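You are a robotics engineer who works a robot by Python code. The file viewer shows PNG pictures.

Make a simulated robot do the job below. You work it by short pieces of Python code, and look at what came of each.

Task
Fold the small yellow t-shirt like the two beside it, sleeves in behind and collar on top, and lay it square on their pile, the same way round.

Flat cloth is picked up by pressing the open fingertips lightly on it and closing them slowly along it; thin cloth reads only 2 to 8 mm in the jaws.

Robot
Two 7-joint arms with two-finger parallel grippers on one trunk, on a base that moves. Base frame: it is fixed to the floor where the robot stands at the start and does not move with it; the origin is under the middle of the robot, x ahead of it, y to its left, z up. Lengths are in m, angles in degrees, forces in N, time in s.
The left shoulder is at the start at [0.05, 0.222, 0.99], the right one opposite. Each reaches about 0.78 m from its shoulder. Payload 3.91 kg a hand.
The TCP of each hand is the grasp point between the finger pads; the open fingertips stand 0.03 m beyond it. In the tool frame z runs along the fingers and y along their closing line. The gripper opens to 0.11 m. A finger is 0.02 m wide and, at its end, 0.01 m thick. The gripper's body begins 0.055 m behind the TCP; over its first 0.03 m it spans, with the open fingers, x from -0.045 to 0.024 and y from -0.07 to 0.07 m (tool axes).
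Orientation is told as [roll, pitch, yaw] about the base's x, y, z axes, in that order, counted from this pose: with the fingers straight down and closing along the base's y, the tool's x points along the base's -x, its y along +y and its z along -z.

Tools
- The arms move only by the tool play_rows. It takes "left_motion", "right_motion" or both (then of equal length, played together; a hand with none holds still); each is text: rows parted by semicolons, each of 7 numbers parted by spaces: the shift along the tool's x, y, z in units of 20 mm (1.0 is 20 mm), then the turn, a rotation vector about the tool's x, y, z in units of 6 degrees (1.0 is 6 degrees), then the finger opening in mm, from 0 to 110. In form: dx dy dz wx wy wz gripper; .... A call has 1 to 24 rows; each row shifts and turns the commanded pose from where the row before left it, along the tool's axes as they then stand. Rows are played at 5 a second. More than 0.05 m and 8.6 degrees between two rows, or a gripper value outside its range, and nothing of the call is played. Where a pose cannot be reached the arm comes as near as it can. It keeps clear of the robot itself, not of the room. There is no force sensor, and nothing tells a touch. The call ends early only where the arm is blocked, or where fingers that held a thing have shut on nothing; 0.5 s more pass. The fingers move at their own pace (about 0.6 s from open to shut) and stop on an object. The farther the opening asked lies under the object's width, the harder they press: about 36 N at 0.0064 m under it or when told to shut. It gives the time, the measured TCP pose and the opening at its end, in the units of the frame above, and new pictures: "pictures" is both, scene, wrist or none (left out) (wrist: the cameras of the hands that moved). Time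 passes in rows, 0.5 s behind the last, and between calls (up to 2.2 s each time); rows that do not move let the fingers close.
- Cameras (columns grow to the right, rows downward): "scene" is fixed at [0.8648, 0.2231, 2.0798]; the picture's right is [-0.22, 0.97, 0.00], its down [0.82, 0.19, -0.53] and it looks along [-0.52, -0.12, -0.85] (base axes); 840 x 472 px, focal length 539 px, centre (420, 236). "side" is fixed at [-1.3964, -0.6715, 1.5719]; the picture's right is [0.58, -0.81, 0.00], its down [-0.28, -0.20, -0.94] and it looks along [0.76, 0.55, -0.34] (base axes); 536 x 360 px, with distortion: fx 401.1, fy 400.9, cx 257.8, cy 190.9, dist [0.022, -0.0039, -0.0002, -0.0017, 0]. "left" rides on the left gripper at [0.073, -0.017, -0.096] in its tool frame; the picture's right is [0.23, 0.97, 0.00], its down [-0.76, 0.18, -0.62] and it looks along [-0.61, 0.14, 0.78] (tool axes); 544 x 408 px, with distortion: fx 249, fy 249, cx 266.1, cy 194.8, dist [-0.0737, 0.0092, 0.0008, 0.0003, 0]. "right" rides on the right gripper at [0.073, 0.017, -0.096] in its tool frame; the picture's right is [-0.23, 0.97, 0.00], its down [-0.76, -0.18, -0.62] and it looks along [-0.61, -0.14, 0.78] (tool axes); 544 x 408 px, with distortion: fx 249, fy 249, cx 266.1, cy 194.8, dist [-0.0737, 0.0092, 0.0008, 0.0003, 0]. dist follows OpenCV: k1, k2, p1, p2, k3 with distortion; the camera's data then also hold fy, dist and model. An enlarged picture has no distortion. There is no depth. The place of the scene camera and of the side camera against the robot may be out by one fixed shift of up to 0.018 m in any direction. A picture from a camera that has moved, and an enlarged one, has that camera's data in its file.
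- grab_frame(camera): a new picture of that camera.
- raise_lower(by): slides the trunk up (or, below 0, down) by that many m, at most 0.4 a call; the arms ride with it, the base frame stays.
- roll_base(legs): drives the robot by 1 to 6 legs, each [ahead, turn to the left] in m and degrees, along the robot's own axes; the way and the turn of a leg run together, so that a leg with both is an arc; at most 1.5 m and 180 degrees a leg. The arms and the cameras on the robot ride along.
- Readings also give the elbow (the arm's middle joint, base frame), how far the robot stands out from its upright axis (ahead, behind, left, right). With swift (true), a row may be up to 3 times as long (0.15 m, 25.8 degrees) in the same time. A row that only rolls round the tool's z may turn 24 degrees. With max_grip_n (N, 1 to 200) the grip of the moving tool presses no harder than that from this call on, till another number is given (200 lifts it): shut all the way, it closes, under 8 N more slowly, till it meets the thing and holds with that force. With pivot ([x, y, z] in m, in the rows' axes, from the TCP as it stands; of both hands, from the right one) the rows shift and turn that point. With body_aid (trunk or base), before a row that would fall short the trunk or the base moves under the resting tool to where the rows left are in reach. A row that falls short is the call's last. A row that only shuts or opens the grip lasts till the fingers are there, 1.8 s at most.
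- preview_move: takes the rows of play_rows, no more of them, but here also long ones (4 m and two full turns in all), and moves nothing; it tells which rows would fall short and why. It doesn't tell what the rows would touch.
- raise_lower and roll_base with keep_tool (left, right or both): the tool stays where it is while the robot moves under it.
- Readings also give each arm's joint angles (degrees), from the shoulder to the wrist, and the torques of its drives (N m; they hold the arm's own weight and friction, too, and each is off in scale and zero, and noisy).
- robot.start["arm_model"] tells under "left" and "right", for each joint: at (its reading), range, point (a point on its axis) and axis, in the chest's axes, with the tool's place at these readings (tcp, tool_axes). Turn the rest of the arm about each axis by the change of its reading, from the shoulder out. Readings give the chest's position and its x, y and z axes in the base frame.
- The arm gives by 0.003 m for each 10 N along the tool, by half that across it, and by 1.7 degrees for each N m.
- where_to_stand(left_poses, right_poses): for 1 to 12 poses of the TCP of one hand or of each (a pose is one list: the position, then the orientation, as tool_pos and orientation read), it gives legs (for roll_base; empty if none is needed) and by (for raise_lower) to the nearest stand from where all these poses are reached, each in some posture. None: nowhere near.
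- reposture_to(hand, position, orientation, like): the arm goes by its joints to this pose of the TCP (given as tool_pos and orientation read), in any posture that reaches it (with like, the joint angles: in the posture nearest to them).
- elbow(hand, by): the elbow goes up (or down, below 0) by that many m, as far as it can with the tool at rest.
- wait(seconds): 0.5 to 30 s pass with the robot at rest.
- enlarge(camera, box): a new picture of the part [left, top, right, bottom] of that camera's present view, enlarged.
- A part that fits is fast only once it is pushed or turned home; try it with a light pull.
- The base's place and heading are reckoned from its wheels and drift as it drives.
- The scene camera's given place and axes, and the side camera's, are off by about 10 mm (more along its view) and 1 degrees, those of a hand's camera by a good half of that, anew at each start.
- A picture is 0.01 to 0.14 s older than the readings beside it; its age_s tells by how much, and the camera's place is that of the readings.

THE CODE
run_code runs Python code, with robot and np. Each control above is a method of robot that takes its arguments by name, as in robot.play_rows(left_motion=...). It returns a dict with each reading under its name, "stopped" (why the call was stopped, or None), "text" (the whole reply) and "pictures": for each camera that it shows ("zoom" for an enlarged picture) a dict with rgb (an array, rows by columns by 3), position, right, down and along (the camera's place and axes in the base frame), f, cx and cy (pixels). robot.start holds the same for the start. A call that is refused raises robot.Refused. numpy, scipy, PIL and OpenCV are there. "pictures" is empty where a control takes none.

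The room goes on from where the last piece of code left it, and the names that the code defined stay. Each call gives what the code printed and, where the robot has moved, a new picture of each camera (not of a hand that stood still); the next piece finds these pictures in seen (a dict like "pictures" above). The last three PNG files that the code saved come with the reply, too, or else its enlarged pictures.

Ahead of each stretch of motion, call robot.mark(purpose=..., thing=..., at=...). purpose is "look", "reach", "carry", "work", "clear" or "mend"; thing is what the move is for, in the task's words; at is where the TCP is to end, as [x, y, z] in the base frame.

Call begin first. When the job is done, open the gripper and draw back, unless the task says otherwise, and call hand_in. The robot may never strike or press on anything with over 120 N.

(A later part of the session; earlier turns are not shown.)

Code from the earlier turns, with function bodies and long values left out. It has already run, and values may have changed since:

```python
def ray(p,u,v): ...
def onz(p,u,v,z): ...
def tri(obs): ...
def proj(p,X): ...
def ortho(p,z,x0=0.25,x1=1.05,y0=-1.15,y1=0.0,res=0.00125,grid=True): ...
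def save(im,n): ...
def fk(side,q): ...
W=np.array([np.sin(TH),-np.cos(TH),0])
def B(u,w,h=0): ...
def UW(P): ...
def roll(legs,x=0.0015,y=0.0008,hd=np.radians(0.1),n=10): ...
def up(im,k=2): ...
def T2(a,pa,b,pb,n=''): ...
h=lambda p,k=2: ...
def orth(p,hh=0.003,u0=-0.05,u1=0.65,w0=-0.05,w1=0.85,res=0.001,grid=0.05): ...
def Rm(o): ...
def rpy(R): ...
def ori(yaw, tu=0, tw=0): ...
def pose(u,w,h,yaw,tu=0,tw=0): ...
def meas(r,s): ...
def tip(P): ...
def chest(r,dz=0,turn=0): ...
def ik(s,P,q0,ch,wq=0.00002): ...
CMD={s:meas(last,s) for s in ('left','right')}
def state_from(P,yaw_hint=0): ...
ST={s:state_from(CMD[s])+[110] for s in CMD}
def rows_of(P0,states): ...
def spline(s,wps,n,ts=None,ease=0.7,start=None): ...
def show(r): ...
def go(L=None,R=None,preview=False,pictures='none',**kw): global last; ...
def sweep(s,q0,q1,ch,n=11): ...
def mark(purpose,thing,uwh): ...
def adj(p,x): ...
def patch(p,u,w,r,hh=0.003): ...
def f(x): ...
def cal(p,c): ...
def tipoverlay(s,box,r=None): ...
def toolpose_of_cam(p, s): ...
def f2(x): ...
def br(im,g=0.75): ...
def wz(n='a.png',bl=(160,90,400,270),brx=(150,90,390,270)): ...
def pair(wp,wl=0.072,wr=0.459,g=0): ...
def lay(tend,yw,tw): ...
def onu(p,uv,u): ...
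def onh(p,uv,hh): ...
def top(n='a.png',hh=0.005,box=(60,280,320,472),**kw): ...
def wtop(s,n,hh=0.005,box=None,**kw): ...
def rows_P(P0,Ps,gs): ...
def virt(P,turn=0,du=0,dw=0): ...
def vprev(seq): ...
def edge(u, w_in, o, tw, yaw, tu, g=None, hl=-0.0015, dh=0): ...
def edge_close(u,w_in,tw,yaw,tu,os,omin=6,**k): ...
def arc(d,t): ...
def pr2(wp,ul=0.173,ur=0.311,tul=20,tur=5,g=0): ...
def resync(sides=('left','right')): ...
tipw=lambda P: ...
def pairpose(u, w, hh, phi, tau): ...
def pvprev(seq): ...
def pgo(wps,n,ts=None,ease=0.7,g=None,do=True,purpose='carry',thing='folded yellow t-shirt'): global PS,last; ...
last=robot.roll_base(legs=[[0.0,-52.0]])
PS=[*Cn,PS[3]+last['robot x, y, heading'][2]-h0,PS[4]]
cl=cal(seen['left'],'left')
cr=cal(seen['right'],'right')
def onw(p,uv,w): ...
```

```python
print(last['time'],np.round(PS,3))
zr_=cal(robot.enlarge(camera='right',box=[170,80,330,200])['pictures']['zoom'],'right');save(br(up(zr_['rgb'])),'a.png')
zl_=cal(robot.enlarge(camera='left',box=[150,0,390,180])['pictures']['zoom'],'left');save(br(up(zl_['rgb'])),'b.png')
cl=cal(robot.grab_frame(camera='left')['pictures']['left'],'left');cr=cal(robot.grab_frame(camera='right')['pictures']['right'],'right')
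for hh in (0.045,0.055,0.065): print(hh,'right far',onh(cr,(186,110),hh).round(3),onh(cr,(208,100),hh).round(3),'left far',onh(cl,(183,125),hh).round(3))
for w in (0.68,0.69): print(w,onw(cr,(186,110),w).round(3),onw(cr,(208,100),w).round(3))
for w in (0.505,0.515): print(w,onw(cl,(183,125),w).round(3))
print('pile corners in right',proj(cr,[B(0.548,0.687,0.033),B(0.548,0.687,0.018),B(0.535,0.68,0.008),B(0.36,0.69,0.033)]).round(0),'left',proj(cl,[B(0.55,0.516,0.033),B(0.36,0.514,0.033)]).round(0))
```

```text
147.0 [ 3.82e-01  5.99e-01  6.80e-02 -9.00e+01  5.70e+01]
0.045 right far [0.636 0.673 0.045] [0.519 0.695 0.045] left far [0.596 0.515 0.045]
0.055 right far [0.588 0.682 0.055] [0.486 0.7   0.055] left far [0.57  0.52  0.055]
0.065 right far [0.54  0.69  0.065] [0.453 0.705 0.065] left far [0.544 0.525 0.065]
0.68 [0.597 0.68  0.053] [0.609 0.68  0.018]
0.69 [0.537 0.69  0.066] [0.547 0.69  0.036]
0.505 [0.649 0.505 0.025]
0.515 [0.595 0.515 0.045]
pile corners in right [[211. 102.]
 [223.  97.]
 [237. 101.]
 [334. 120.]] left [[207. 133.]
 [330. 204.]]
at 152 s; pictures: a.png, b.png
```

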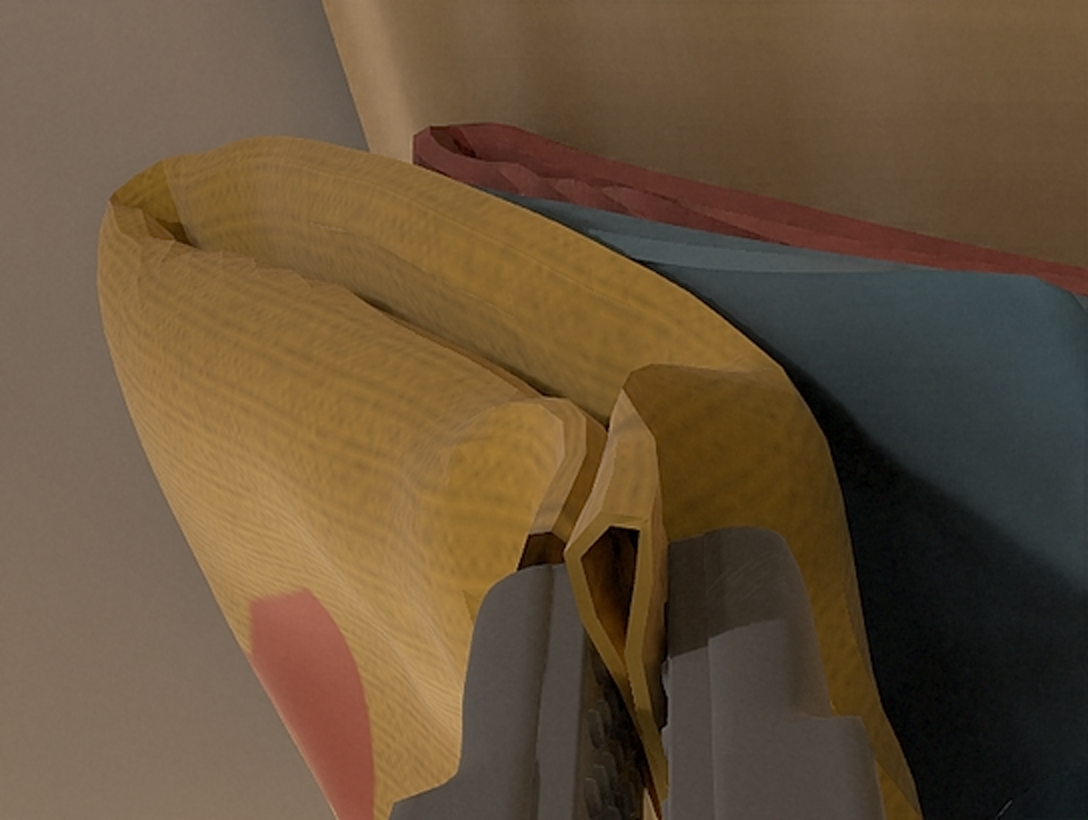

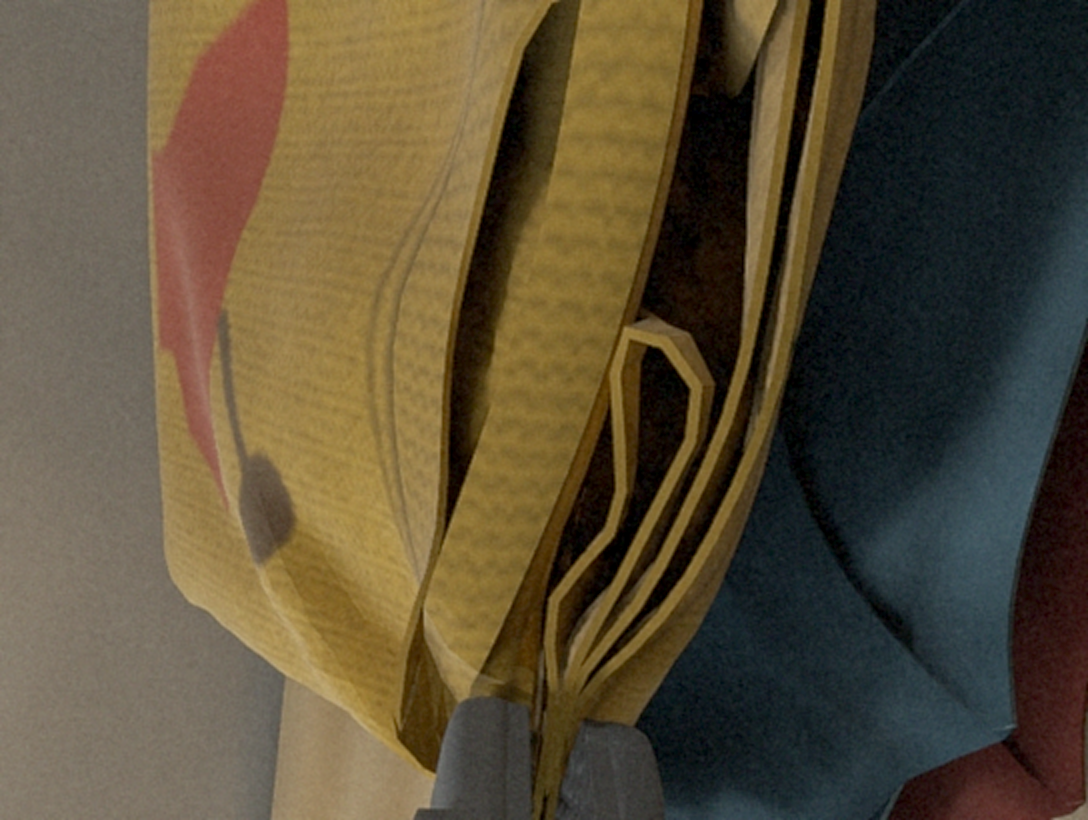

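```python
pgo([(0.373,0.599,0.058,-90,57)],5)
pgo([(0.372,0.599,0.063,-90,57),(0.335,0.599,0.064,-90,54),(0.305,0.599,0.075,-90,48),(0.28,0.599,0.15,-90,30)],22,ts=[0.18,0.5,0.68,1],ease=0.3,g=[12,17,22]+[22]*12+[26,30,34,38,42,46,50],purpose='clear')
wz('b.png',bl=(0,0,400,300),brx=(0,0,400,300))
save(br(robot.enlarge(camera='scene',box=[0,290,140,390])['pictures']['zoom']['rgb']),'c.png')
```

```text
every row is in reach
left tip [0.3734 0.5304 0.0587] cmd [0.3738, 0.5308, 0.0588, 0.0, 0.0, 0.0, 0.0] open 0.0063 
    q [101.7, 11.5, -109.4, 98.9, -141.8, 73.0, 19.1] tq [13.08, -0.45, 5.82, -1.65, -0.74, 0.06, 0.08] elbow [0.22 0.2  0.26]
right tip [0.3718 0.6674 0.0577] cmd [0.3722, 0.6672, 0.0572, 0.0, 0.0, 0.0, 0.0] open 0.0051 
    q [88.8, 45.6, -94.8, 106.9, -145.9, 56.0, 159.4] tq [14.47, 0.68, 5.25, 0.59, -0.45, -0.27, 0.07] elbow [-0.02  0.84  0.2 ]
stopped None chest [-0.1773  0.3632  0.2098] t 155.1
every row is in reach
left tip [0.2803 0.5307 0.1498] cmd [0.2811, 0.5308, 0.1504, 0.0, 0.0, 0.0, 50.0] open 0.0502 
    q [109.6, 13.2, -88.1, 97.5, -101.5, 83.3, 5.0] tq [12.38, 1.07, 6.0, -1.76, -0.6, -0.2, 0.13] elbow [0.21 0.19 0.31]
right tip [0.2784 0.6674 0.1501] cmd [0.2789, 0.6672, 0.1496, 0.0, 0.0, 0.0, 50.0] open 0.0498 
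    q [108.2, 46.2, -87.8, 106.0, -98.3, 83.9, 137.2] tq [13.75, -0.87, 5.01, -1.55, -0.37, -0.35, 0.06] elbow [-0.04  0.84  0.28]
stopped None chest [-0.1772  0.3632  0.2098] t 160.1
at 160 s; pictures: scene, right, left, side, b.png, c.png
```

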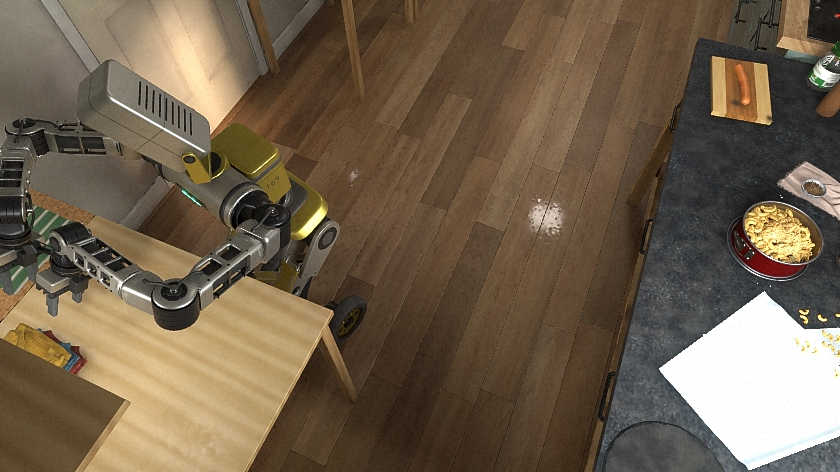

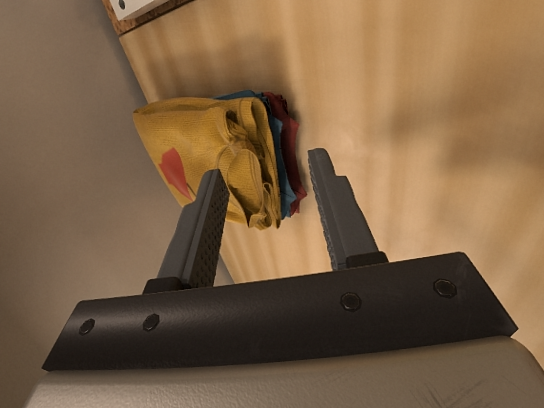

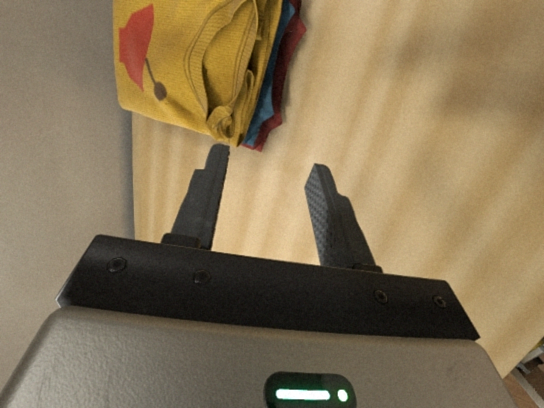

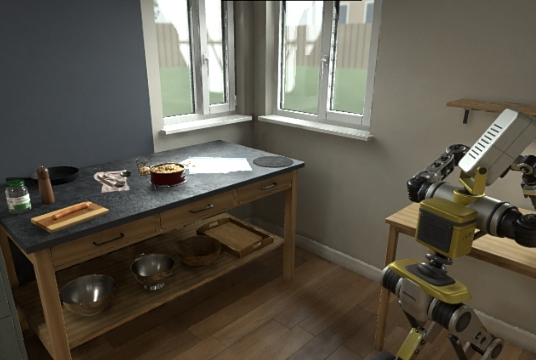

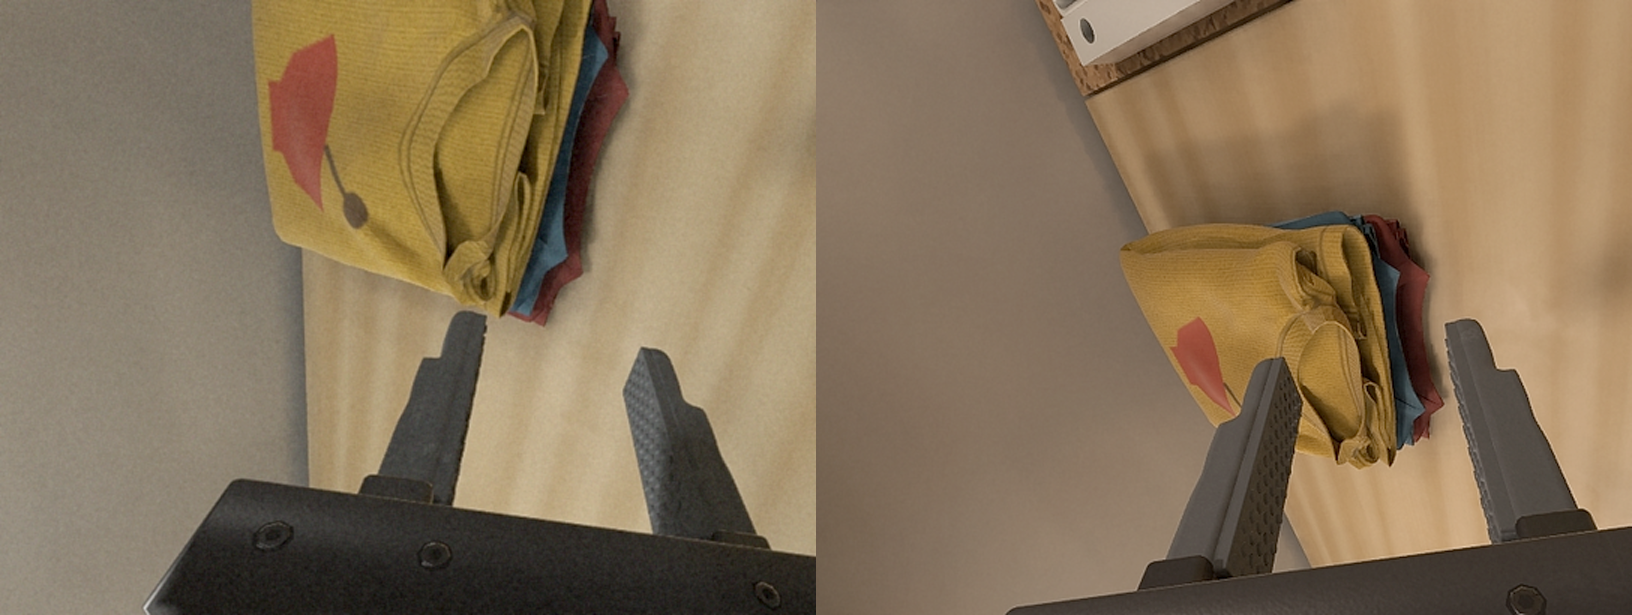

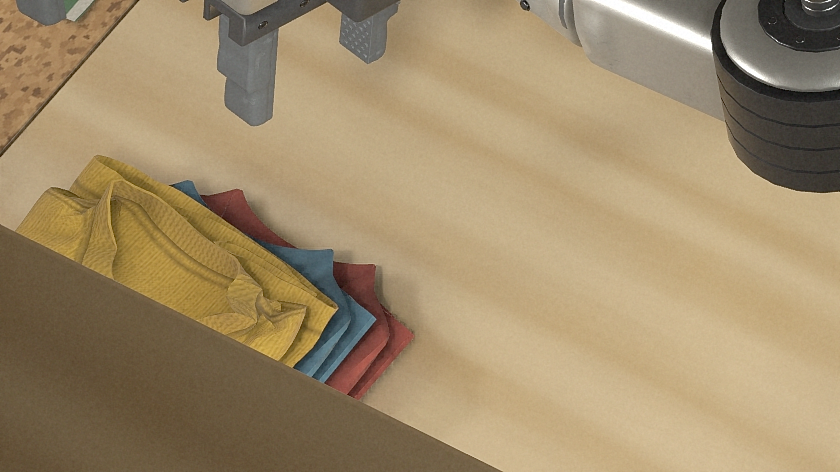

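```python
fl=cal(robot.enlarge(camera='left',box=[100,0,320,165])['pictures']['zoom'],'left')
fr=cal(robot.enlarge(camera='right',box=[115,75,325,240])['pictures']['zoom'],'right')
fs=cal(robot.enlarge(camera='scene',box=[0,312,100,382])['pictures']['zoom'],'scene')
k=dict(u0=0.28,u1=0.62,w0=0.47,w1=0.73,res=0.0005,grid=0.02)
save(np.hstack([br(orth(p,0.058,**k)) for p in (fl,fr,fs)]),'a.png')
fl2=cal(robot.enlarge(camera='left',box=[165,0,305,160])['pictures']['zoom'],'left');fr2=cal(robot.enlarge(camera='right',box=[195,85,315,235])['pictures']['zoom'],'right')
save(br(np.hstack([up(fl2['rgb']),up(fr2['rgb'])[:820]]) if fl2['rgb'].shape[0]==fr2['rgb'].shape[0] else up(fl2['rgb'])),'b.png');save(br(up(fs['rgb'],1.5)),'c.png')
print(fl2['rgb'].shape,fr2['rgb'].shape,fs['rgb'].shape)
```

```text
(410, 544, 3) (410, 544, 3) (472, 840, 3)
at 160 s; pictures: a.png, c.png
```

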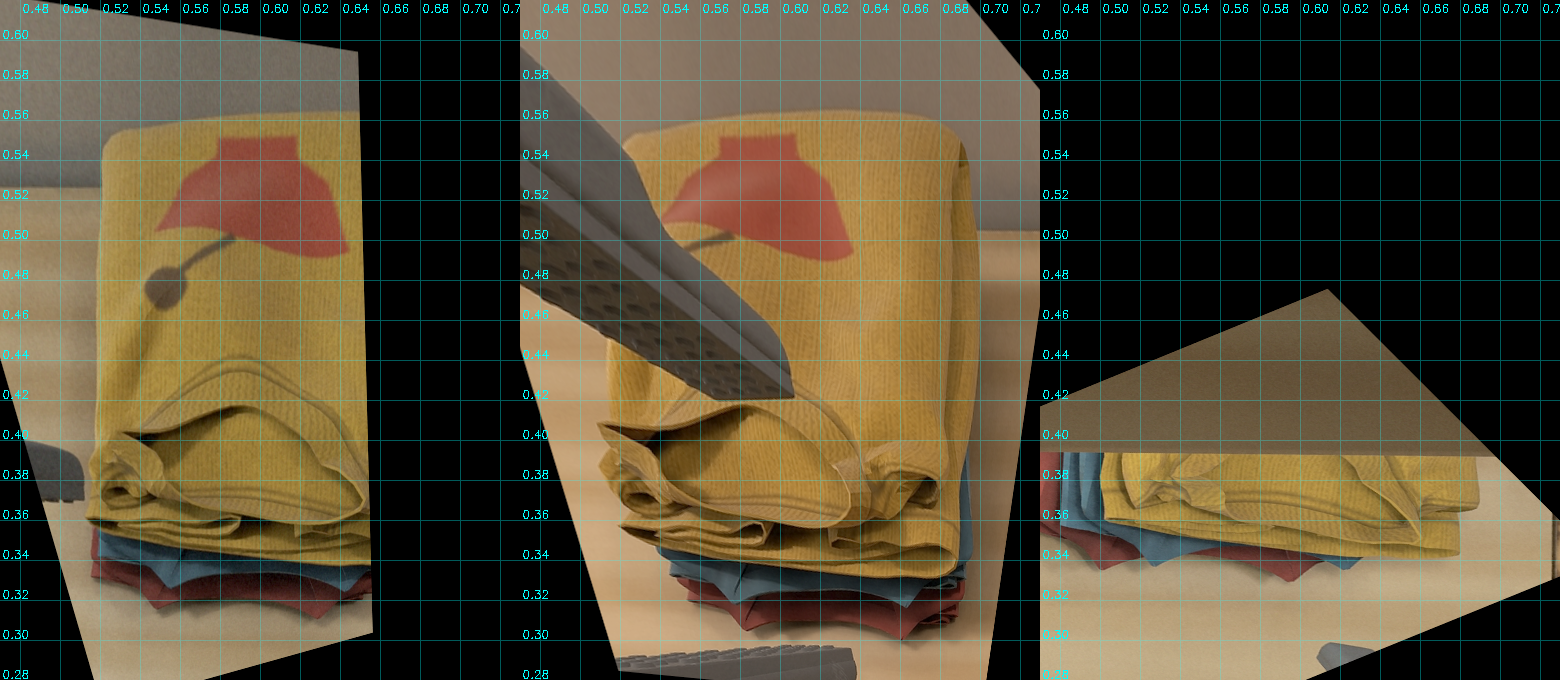

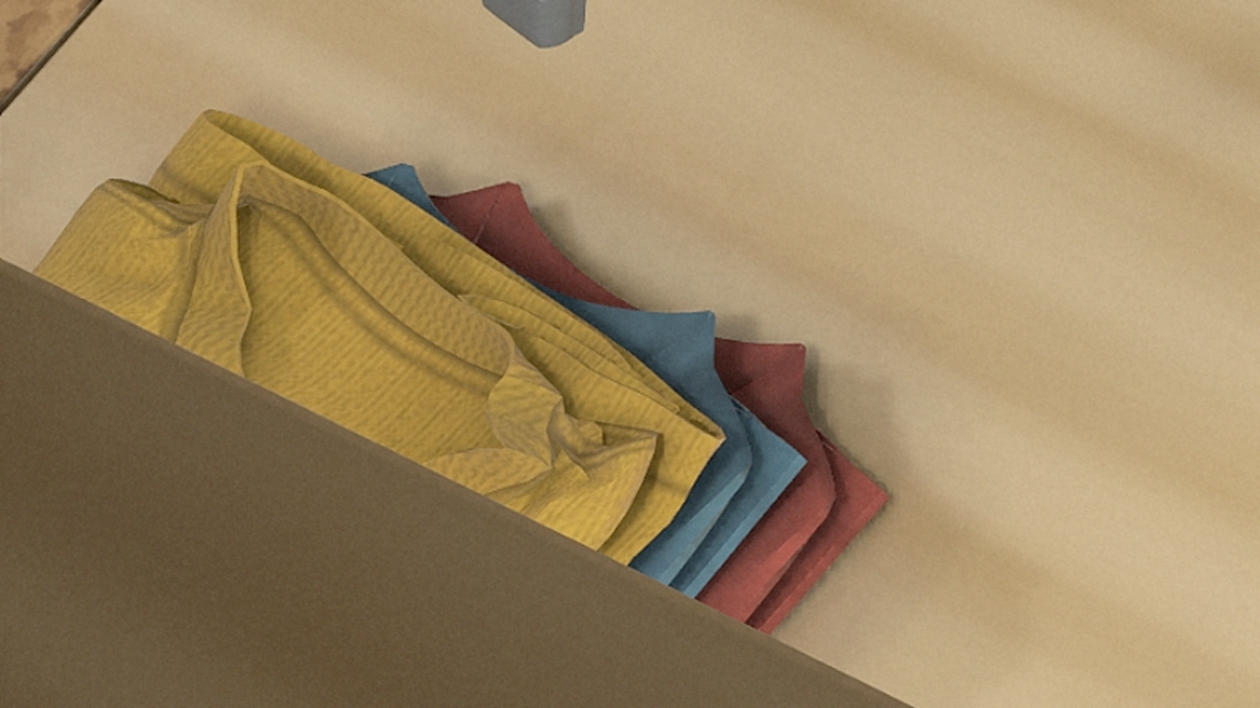

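```python
save(br(up(fl2['rgb'])),'a.png');save(br(up(fr2['rgb'])),'b.png')
fl3=cal(robot.enlarge(camera='left',box=[195,85,275,150])['pictures']['zoom'],'left');fr3=cal(robot.enlarge(camera='right',box=[225,170,305,235])['pictures']['zoom'],'right')
save(br(np.hstack([up(fl3['rgb'],1.5),up(fr3['rgb'],1.5)])),'c.png')
```

```text
at 160 s; pictures: a.png, b.png, c.png
```

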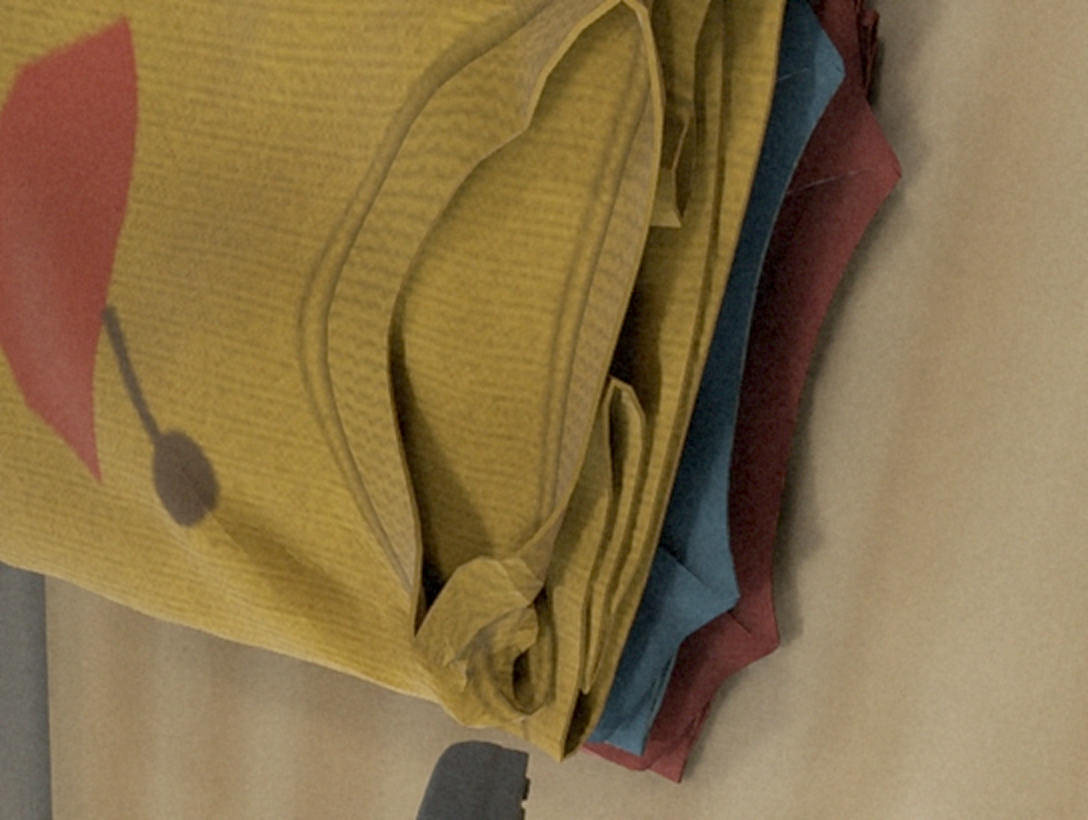

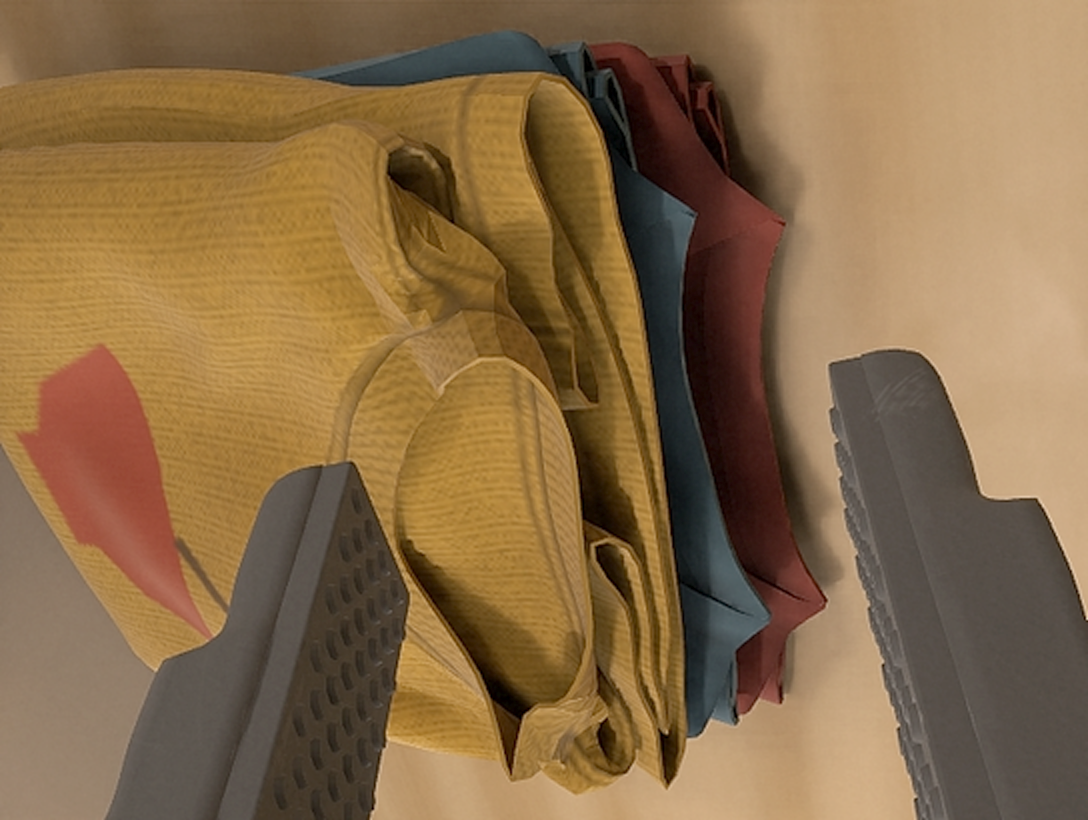

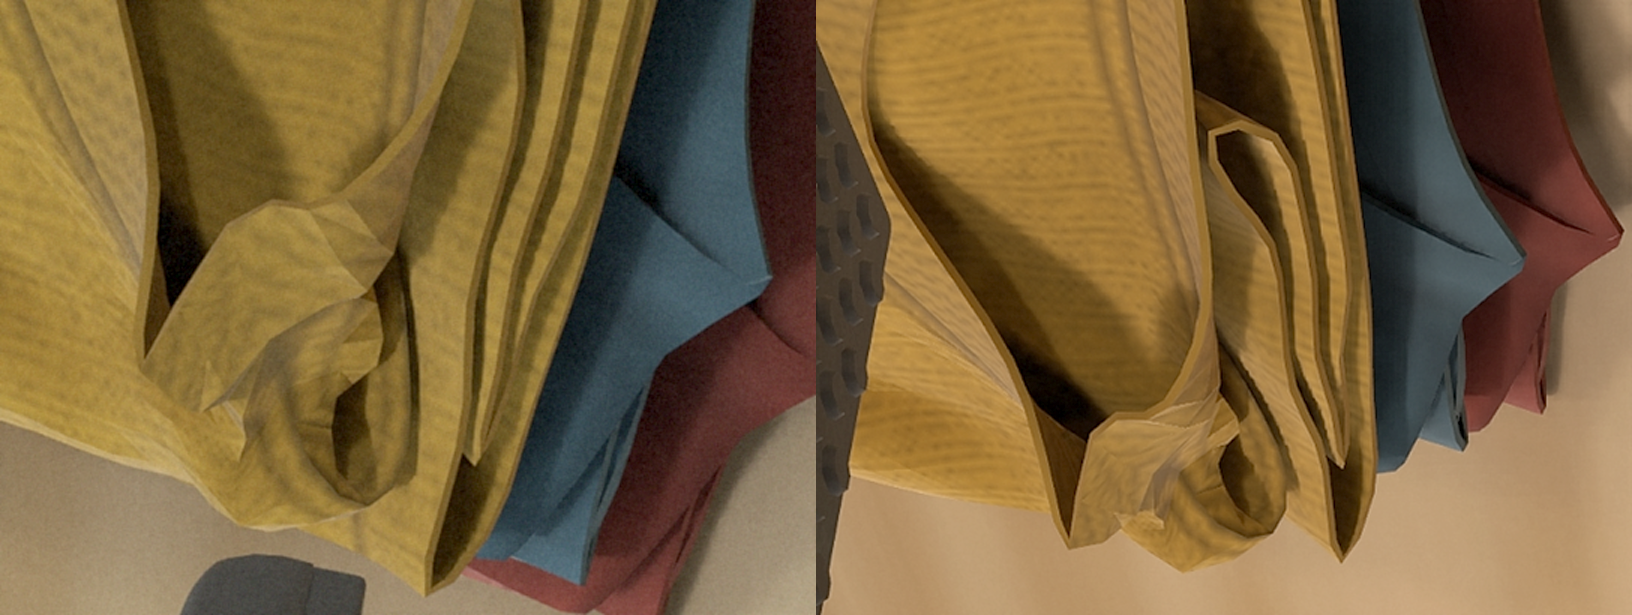

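```python
q=lambda p:h(p,1.5)
T2(fl3,q((146,370)),fr3,q((1070-816,548)),'left collar tip')
T2(fl3,q((275,201)),fr3,q((1115-816,413)),'left band top')
T2(fl3,q((428,596)),fr3,q((1342-816,561)),'hem left corner')
T2(fl3,q((372,507)),fr3,q((1272-816,536)),'left shoulder corner')
T2(fl3,q((772,282)),fr3,q((1522-816,262)),'blue neck L')
T2(fl2,h((122,18)),fr2,h((103,345)),'pot R')
T2(fl2,h((100,482)),fr2,h((212,640)),'pot L')
T2(fl2,h((106,310)),fr2,h((175,538)),'spoon root')
T2(fl2,h((527,128)),fr2,h((440,392)),'front band R')
T2(fl2,h((630,2)),fr2,h((497,356)),'right collar tip')
T2(fl2,h((682,226)),fr2,h((598,403)),'hem flap R')
T2(fs,q((246,165)),fr2,h((497,356)),'right collar tip (scene)')
T2(fs,q((110,180)),fr2,h((385,150)),'right shoulder (scene)')
T2(fs,q((210,110)),fr2,h((545,74)),'hem right corner (scene)')
T2(fs,q((552,467)),fl3,q((146,370)),'left collar tip (scene)')
```

```text
left collar tip [0.386 0.533 0.079] [0.0009, 0.0009]
left band top [0.378 0.552 0.071] [0.0008, 0.0008]
hem left corner [0.364 0.51  0.05 ] [0.001, 0.001]
left shoulder corner [0.369 0.52  0.058] [0.0009, 0.0009]
blue neck L [0.337 0.552 0.028] [0.0008, 0.0008]
pot R [0.483 0.641 0.067] [0.0016, 0.0016]
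pot L [0.495 0.549 0.067] [0.0003, 0.0003]
spoon root [0.487 0.586 0.069] [0.001, 0.001]
front band R [0.384 0.629 0.063] [0.0008, 0.0008]
right collar tip [0.356 0.644 0.076] [0.0018, 0.0018]
hem flap R [0.356 0.619 0.047] [0.0008, 0.0008]
right collar tip (scene) [0.352 0.644 0.076] [0.0007, 0.0007]
right shoulder (scene) [0.368 0.68  0.068] [0.0022, 0.0022]
hem right corner (scene) [0.343 0.686 0.051] [0.0014, 0.0014]
left collar tip (scene) [0.387 0.529 0.072] [0.0059, 0.0059]
at 160 s; pictures: none, as the robot has not moved
```

```python
ST['left']=[float(v) for v in state_from(CMD['left'],-270)]+[50];ST['right']=[float(v) for v in state_from(CMD['right'],90)]+[50];print(np.round(ST['left'],3),np.round(ST['right'],3))
Lp=spline('left',[(0.365,0.534,0.11,-270,14,15,34),(0.382,0.536,0.088,-270,10,15,32),(0.382,0.536,0.069,-270,10,15,32)],16,ts=[0.5,0.76,1],ease=0.5)
Rp=spline('right',[(0.345,0.648,0.11,90,14,-8,34),(0.358,0.645,0.088,90,10,-8,32),(0.358,0.645,0.067,90,10,-8,32)],16,ts=[0.5,0.76,1],ease=0.5)
r=go(Lp,Rp,preview=True)
if 'every row' in r['text']:
    mark('mend','collar of the yellow t-shirt',(0.37,0.59,0.068))
    r=go(Lp,Rp);wz('b.png',bl=(170,70,370,220),brx=(170,90,370,240))
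```

```text
[ 2.81000e-01  5.31000e-01  1.50000e-01 -2.76127e+02  2.89340e+01
  1.59580e+01  5.00000e+01] [ 0.279  0.667  0.15  88.022 29.919  5.46  50.   ]
left 16 max step 0.014 2.4
right 16 max step 0.012 3.1
every row is in reach
left tip [0.3815 0.5361 0.0682] cmd [0.382, 0.536, 0.069, -270.0, 10.0, 15.0, 32.0] open 0.0325 
    q [96.3, 7.5, -86.8, 60.3, -90.5, 79.0, -21.4] tq [14.52, -0.12, 5.08, -0.5, -0.16, -0.45, 0.12] elbow [0.22 0.22 0.24]
right tip [0.3575 0.6458 0.0669] cmd [0.358, 0.645, 0.067, 90.0, 10.0, -8.0, 32.0] open 0.0327 
    q [96.7, 25.7, -87.6, 63.7, -83.6, 85.1, 113.4] tq [19.15, 0.37, 4.63, -0.2, 0.04, -0.25, 0.01] elbow [0.05 0.77 0.24]
stopped None chest [-0.1773  0.3632  0.2098] t 163.7
at 164 s; pictures: scene, right, left, side, b.png
```

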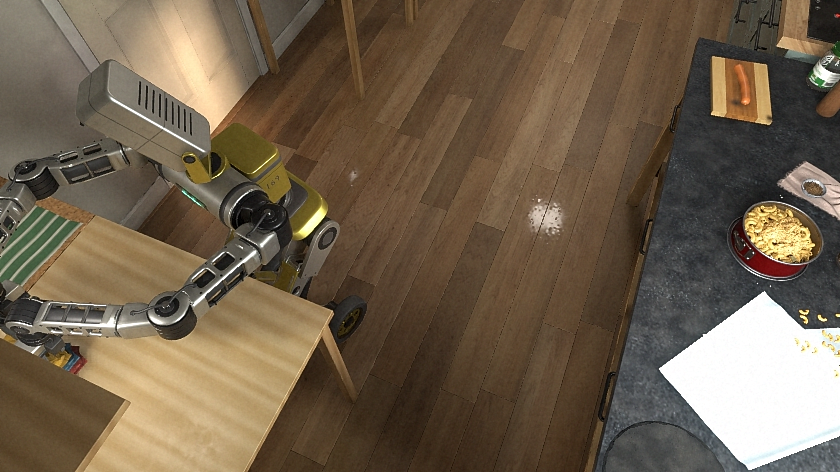

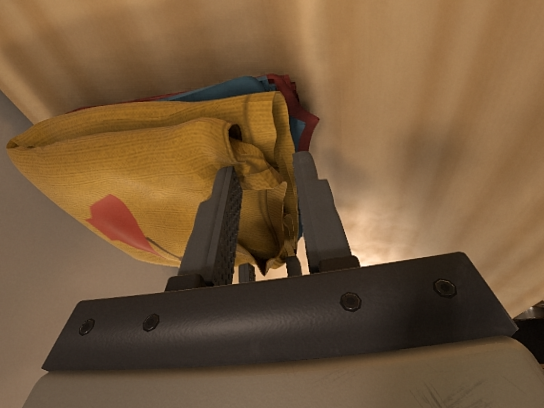

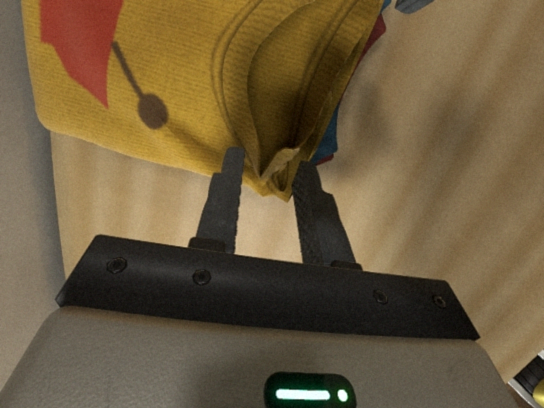

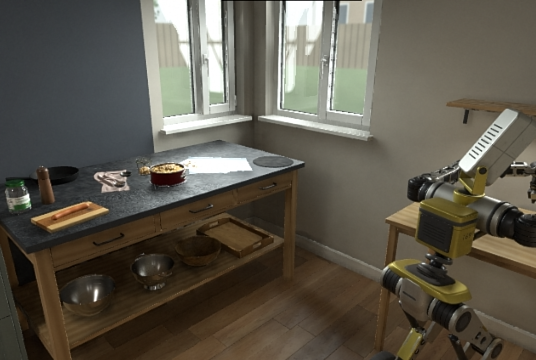

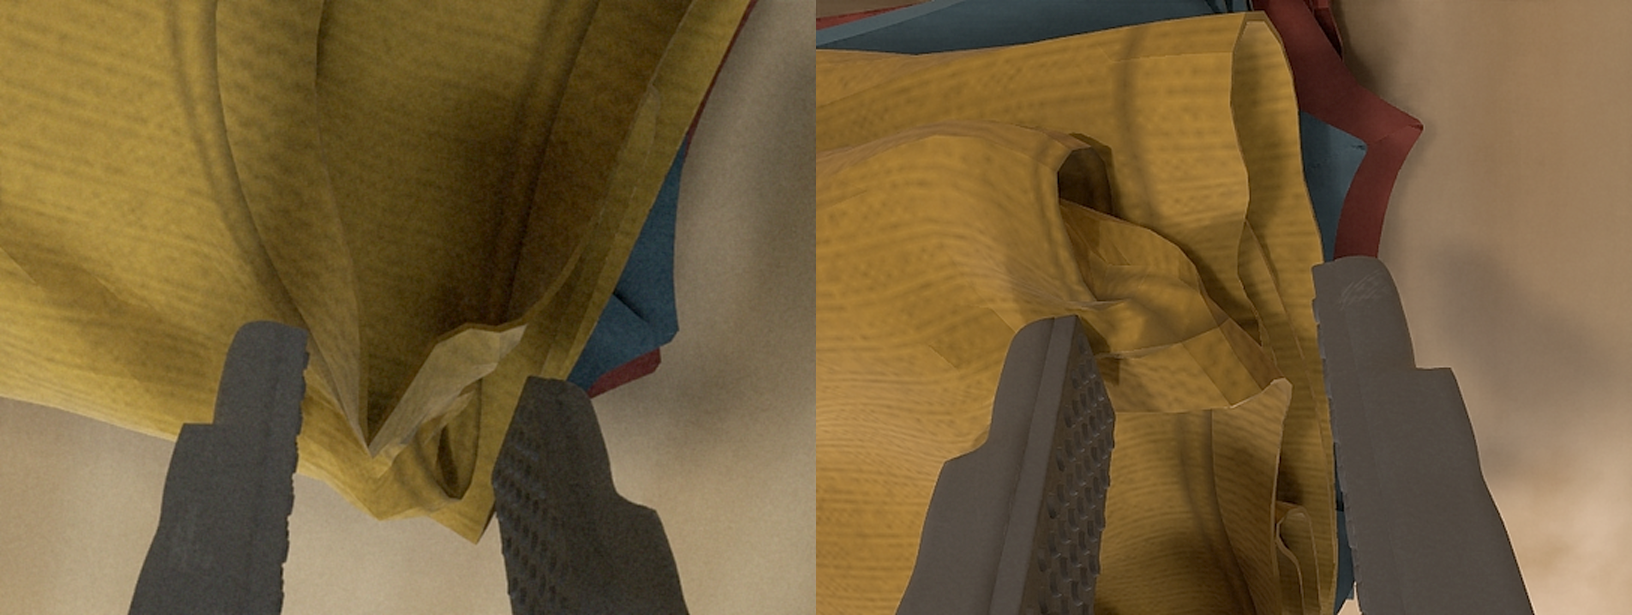

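```python
gs=[26,20,14,8,0,0]
L1=[[0.382-0.002*k/4,0.536,0.0685,-270,10,15,g] for k,g in zip((1,2,3,4,4,4),gs)]
R1=[[0.358-0.005*k/4,0.645,0.067,90,10,-8,g] for k,g in zip((1,2,3,4,4,4),gs)]
Lp=L1+spline('left',[(0.367,0.539,0.072,-270,30,15,0),(0.353,0.541,0.064,-270,52,15,0)],12,start=L1[-1])
Rp=R1+spline('right',[(0.347,0.647,0.069,90,30,-8,0),(0.342,0.648,0.063,90,52,-8,0)],12,start=R1[-1])
r=go(Lp,Rp,preview=True)
if 'every row' in r['text']:
    mark('mend','collar of the yellow t-shirt',(0.348,0.595,0.064))
    r=go(Lp,Rp);wz('b.png',bl=(110,0,410,225),brx=(100,40,400,265))
    save(br(robot.enlarge(camera='scene',box=[0,300,110,382])['pictures']['zoom']['rgb']),'c.png')
```

```text
left 18 max step 0.006 4.7
right 18 max step 0.004 4.7
every row is in reach
left tip [0.3522 0.5418 0.0632] cmd [0.353, 0.541, 0.064, -270.0, 52.0, 15.0, 0.0] open 0.0023 
    q [100.2, 8.7, -104.4, 97.6, -137.1, 78.5, 25.0] tq [13.04, -0.57, 6.06, -1.77, -0.66, -0.06, 0.05] elbow [0.22 0.21 0.26]
right tip [0.342  0.6485 0.0637] cmd [0.342, 0.648, 0.063, 90.0, 52.0, -8.0, 0.0] open 0.0021 
    q [86.4, 52.1, -88.1, 110.5, -128.9, 48.9, 147.3] tq [14.26, 0.6, 5.62, 0.15, -0.3, -0.66, -0.07] elbow [-0.05  0.86  0.2 ]
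stopped None chest [-0.1773  0.3632  0.2106] t 167.9
at 169 s; pictures: scene, right, left, side, b.png, c.png
```

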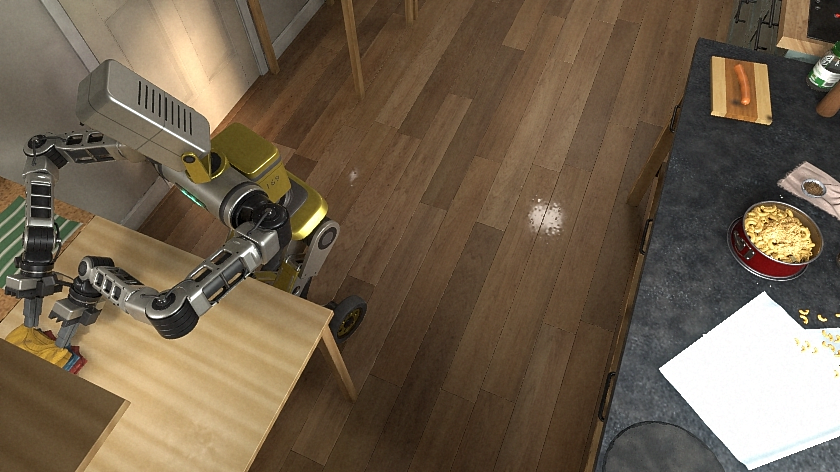

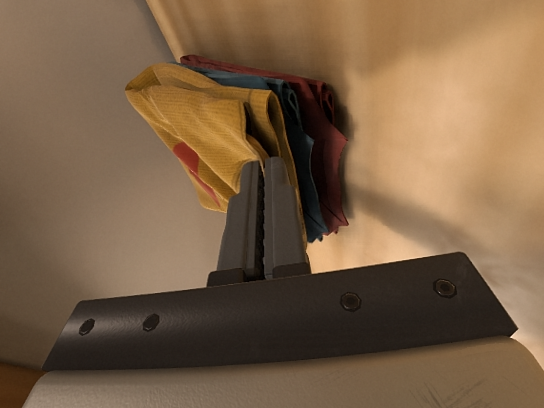

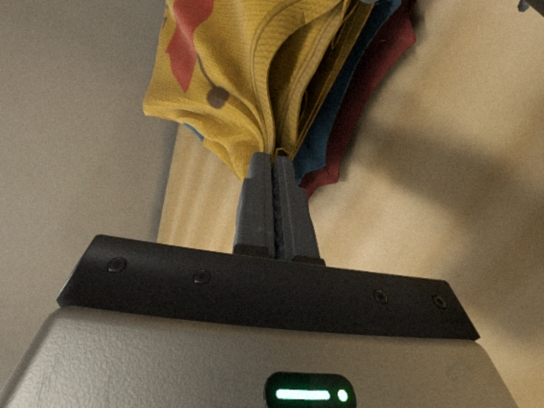

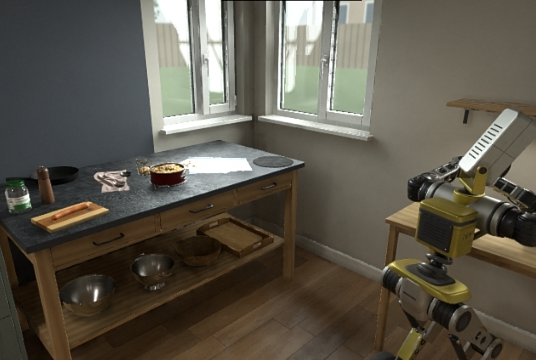

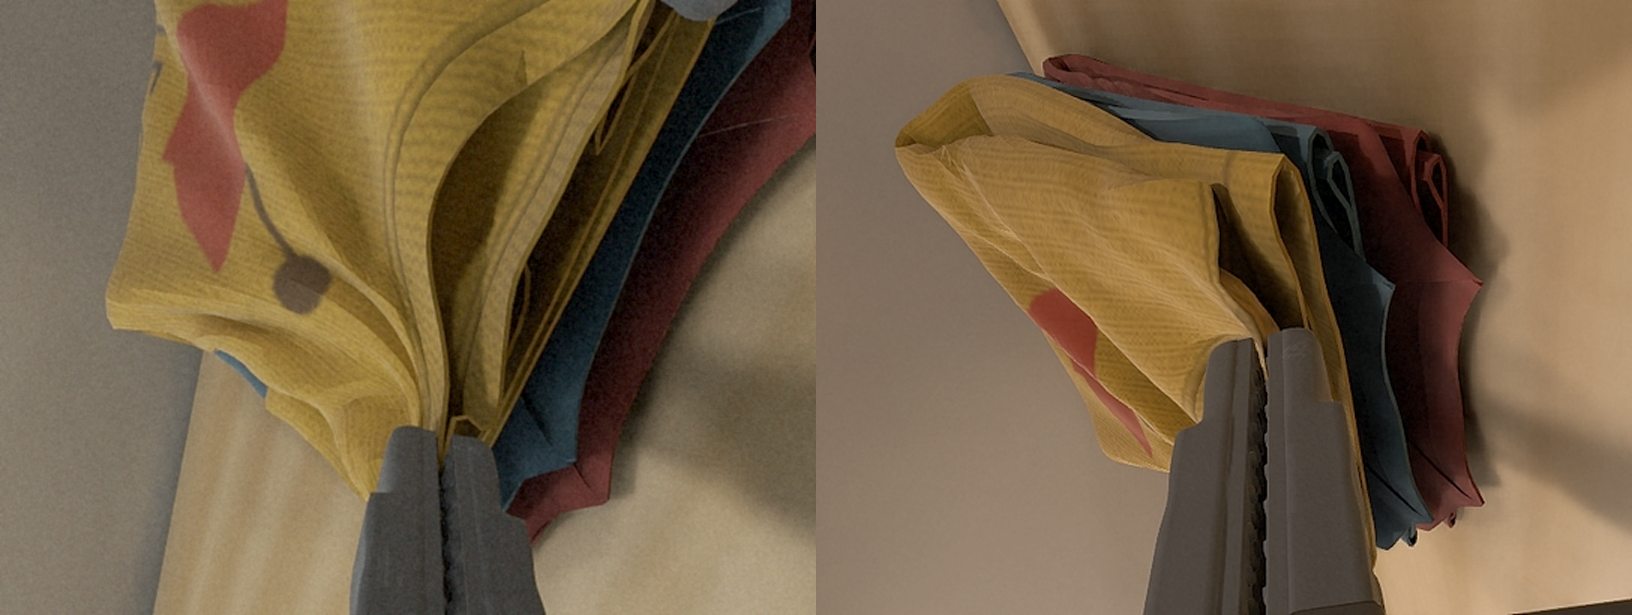

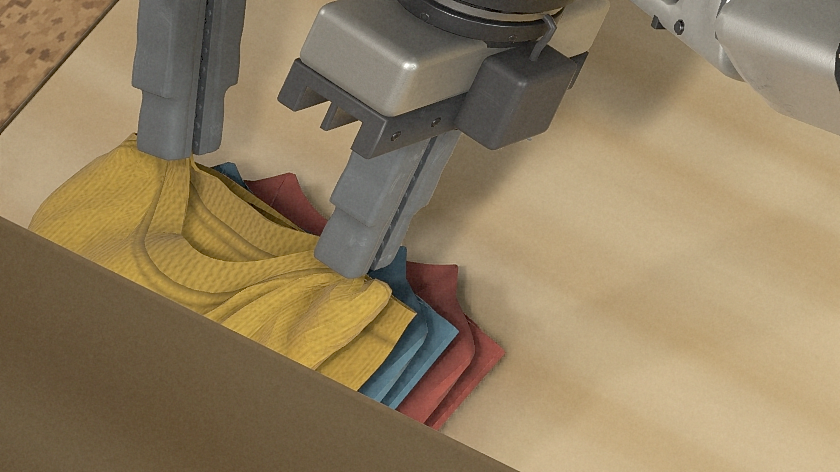

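```python
L1=[[0.356,0.541,0.062,-270,52,15,0],[0.358,0.541,0.065,-270,52,15,10],[0.358,0.541,0.068,-270,52,15,18]]
R1=[[0.344,0.648,0.061,90,52,-8,0],[0.346,0.648,0.064,90,52,-8,10],[0.346,0.648,0.067,90,52,-8,18]]
Lp=L1+spline('left',[(0.325,0.536,0.074,-270,50,15,20),(0.295,0.53,0.11,-270,42,15,36),(0.27,0.525,0.19,-270,30,15,70)],16,start=L1[-1],ts=[0.3,0.6,1],ease=0.4)
Rp=R1+spline('right',[(0.313,0.654,0.073,90,50,-8,20),(0.29,0.665,0.11,90,42,-4,36),(0.27,0.68,0.19,90,30,0,70)],16,start=R1[-1],ts=[0.3,0.6,1],ease=0.4)
r=go(Lp,Rp,preview=True)
if 'every row' in r['text']:
    mark('clear','folded yellow t-shirt',(0.27,0.60,0.19))
    r=go(Lp,Rp)
    fl=cal(robot.enlarge(camera='left',box=[100,0,320,165])['pictures']['zoom'],'left')
    fr=cal(robot.enlarge(camera='right',box=[120,75,330,240])['pictures']['zoom'],'right')
    fs=cal(robot.enlarge(camera='scene',box=[0,312,100,382])['pictures']['zoom'],'scene')
    save(np.hstack([br(orth(p,0.058,**k)) for p in (fl,fr,fs)]),'a.png');save(br(up(fl['rgb'])),'b.png');save(br(up(fr['rgb'])),'c.png')
```

```text
left 19 max step 0.014 2.3
right 19 max step 0.014 2.6
every row is in reach
left tip [0.2689 0.5256 0.1899] cmd [0.27, 0.525, 0.19, -270.0, 30.0, 15.0, 70.0] open 0.0701 
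    q [111.8, 12.3, -83.0, 96.6, -99.5, 89.8, 10.2] tq [11.68, 1.09, 5.5, -2.23, -0.66, -0.28, 0.16] elbow [0.2  0.19 0.32]
right tip [0.2695 0.6805 0.1899] cmd [0.27, 0.68, 0.19, 90.0, 30.0, -0.0, 70.0] open 0.0705 
    q [109.5, 49.6, -82.5, 103.0, -91.4, 85.3, 129.3] tq [13.7, -0.75, 5.04, -1.51, -0.29, -0.5, 0.06] elbow [-0.05  0.85  0.28]
stopped None chest [-0.1772  0.3632  0.2112] t 175.8
at 176 s; pictures: scene, right, left, side, a.png, b.png, c.png
```

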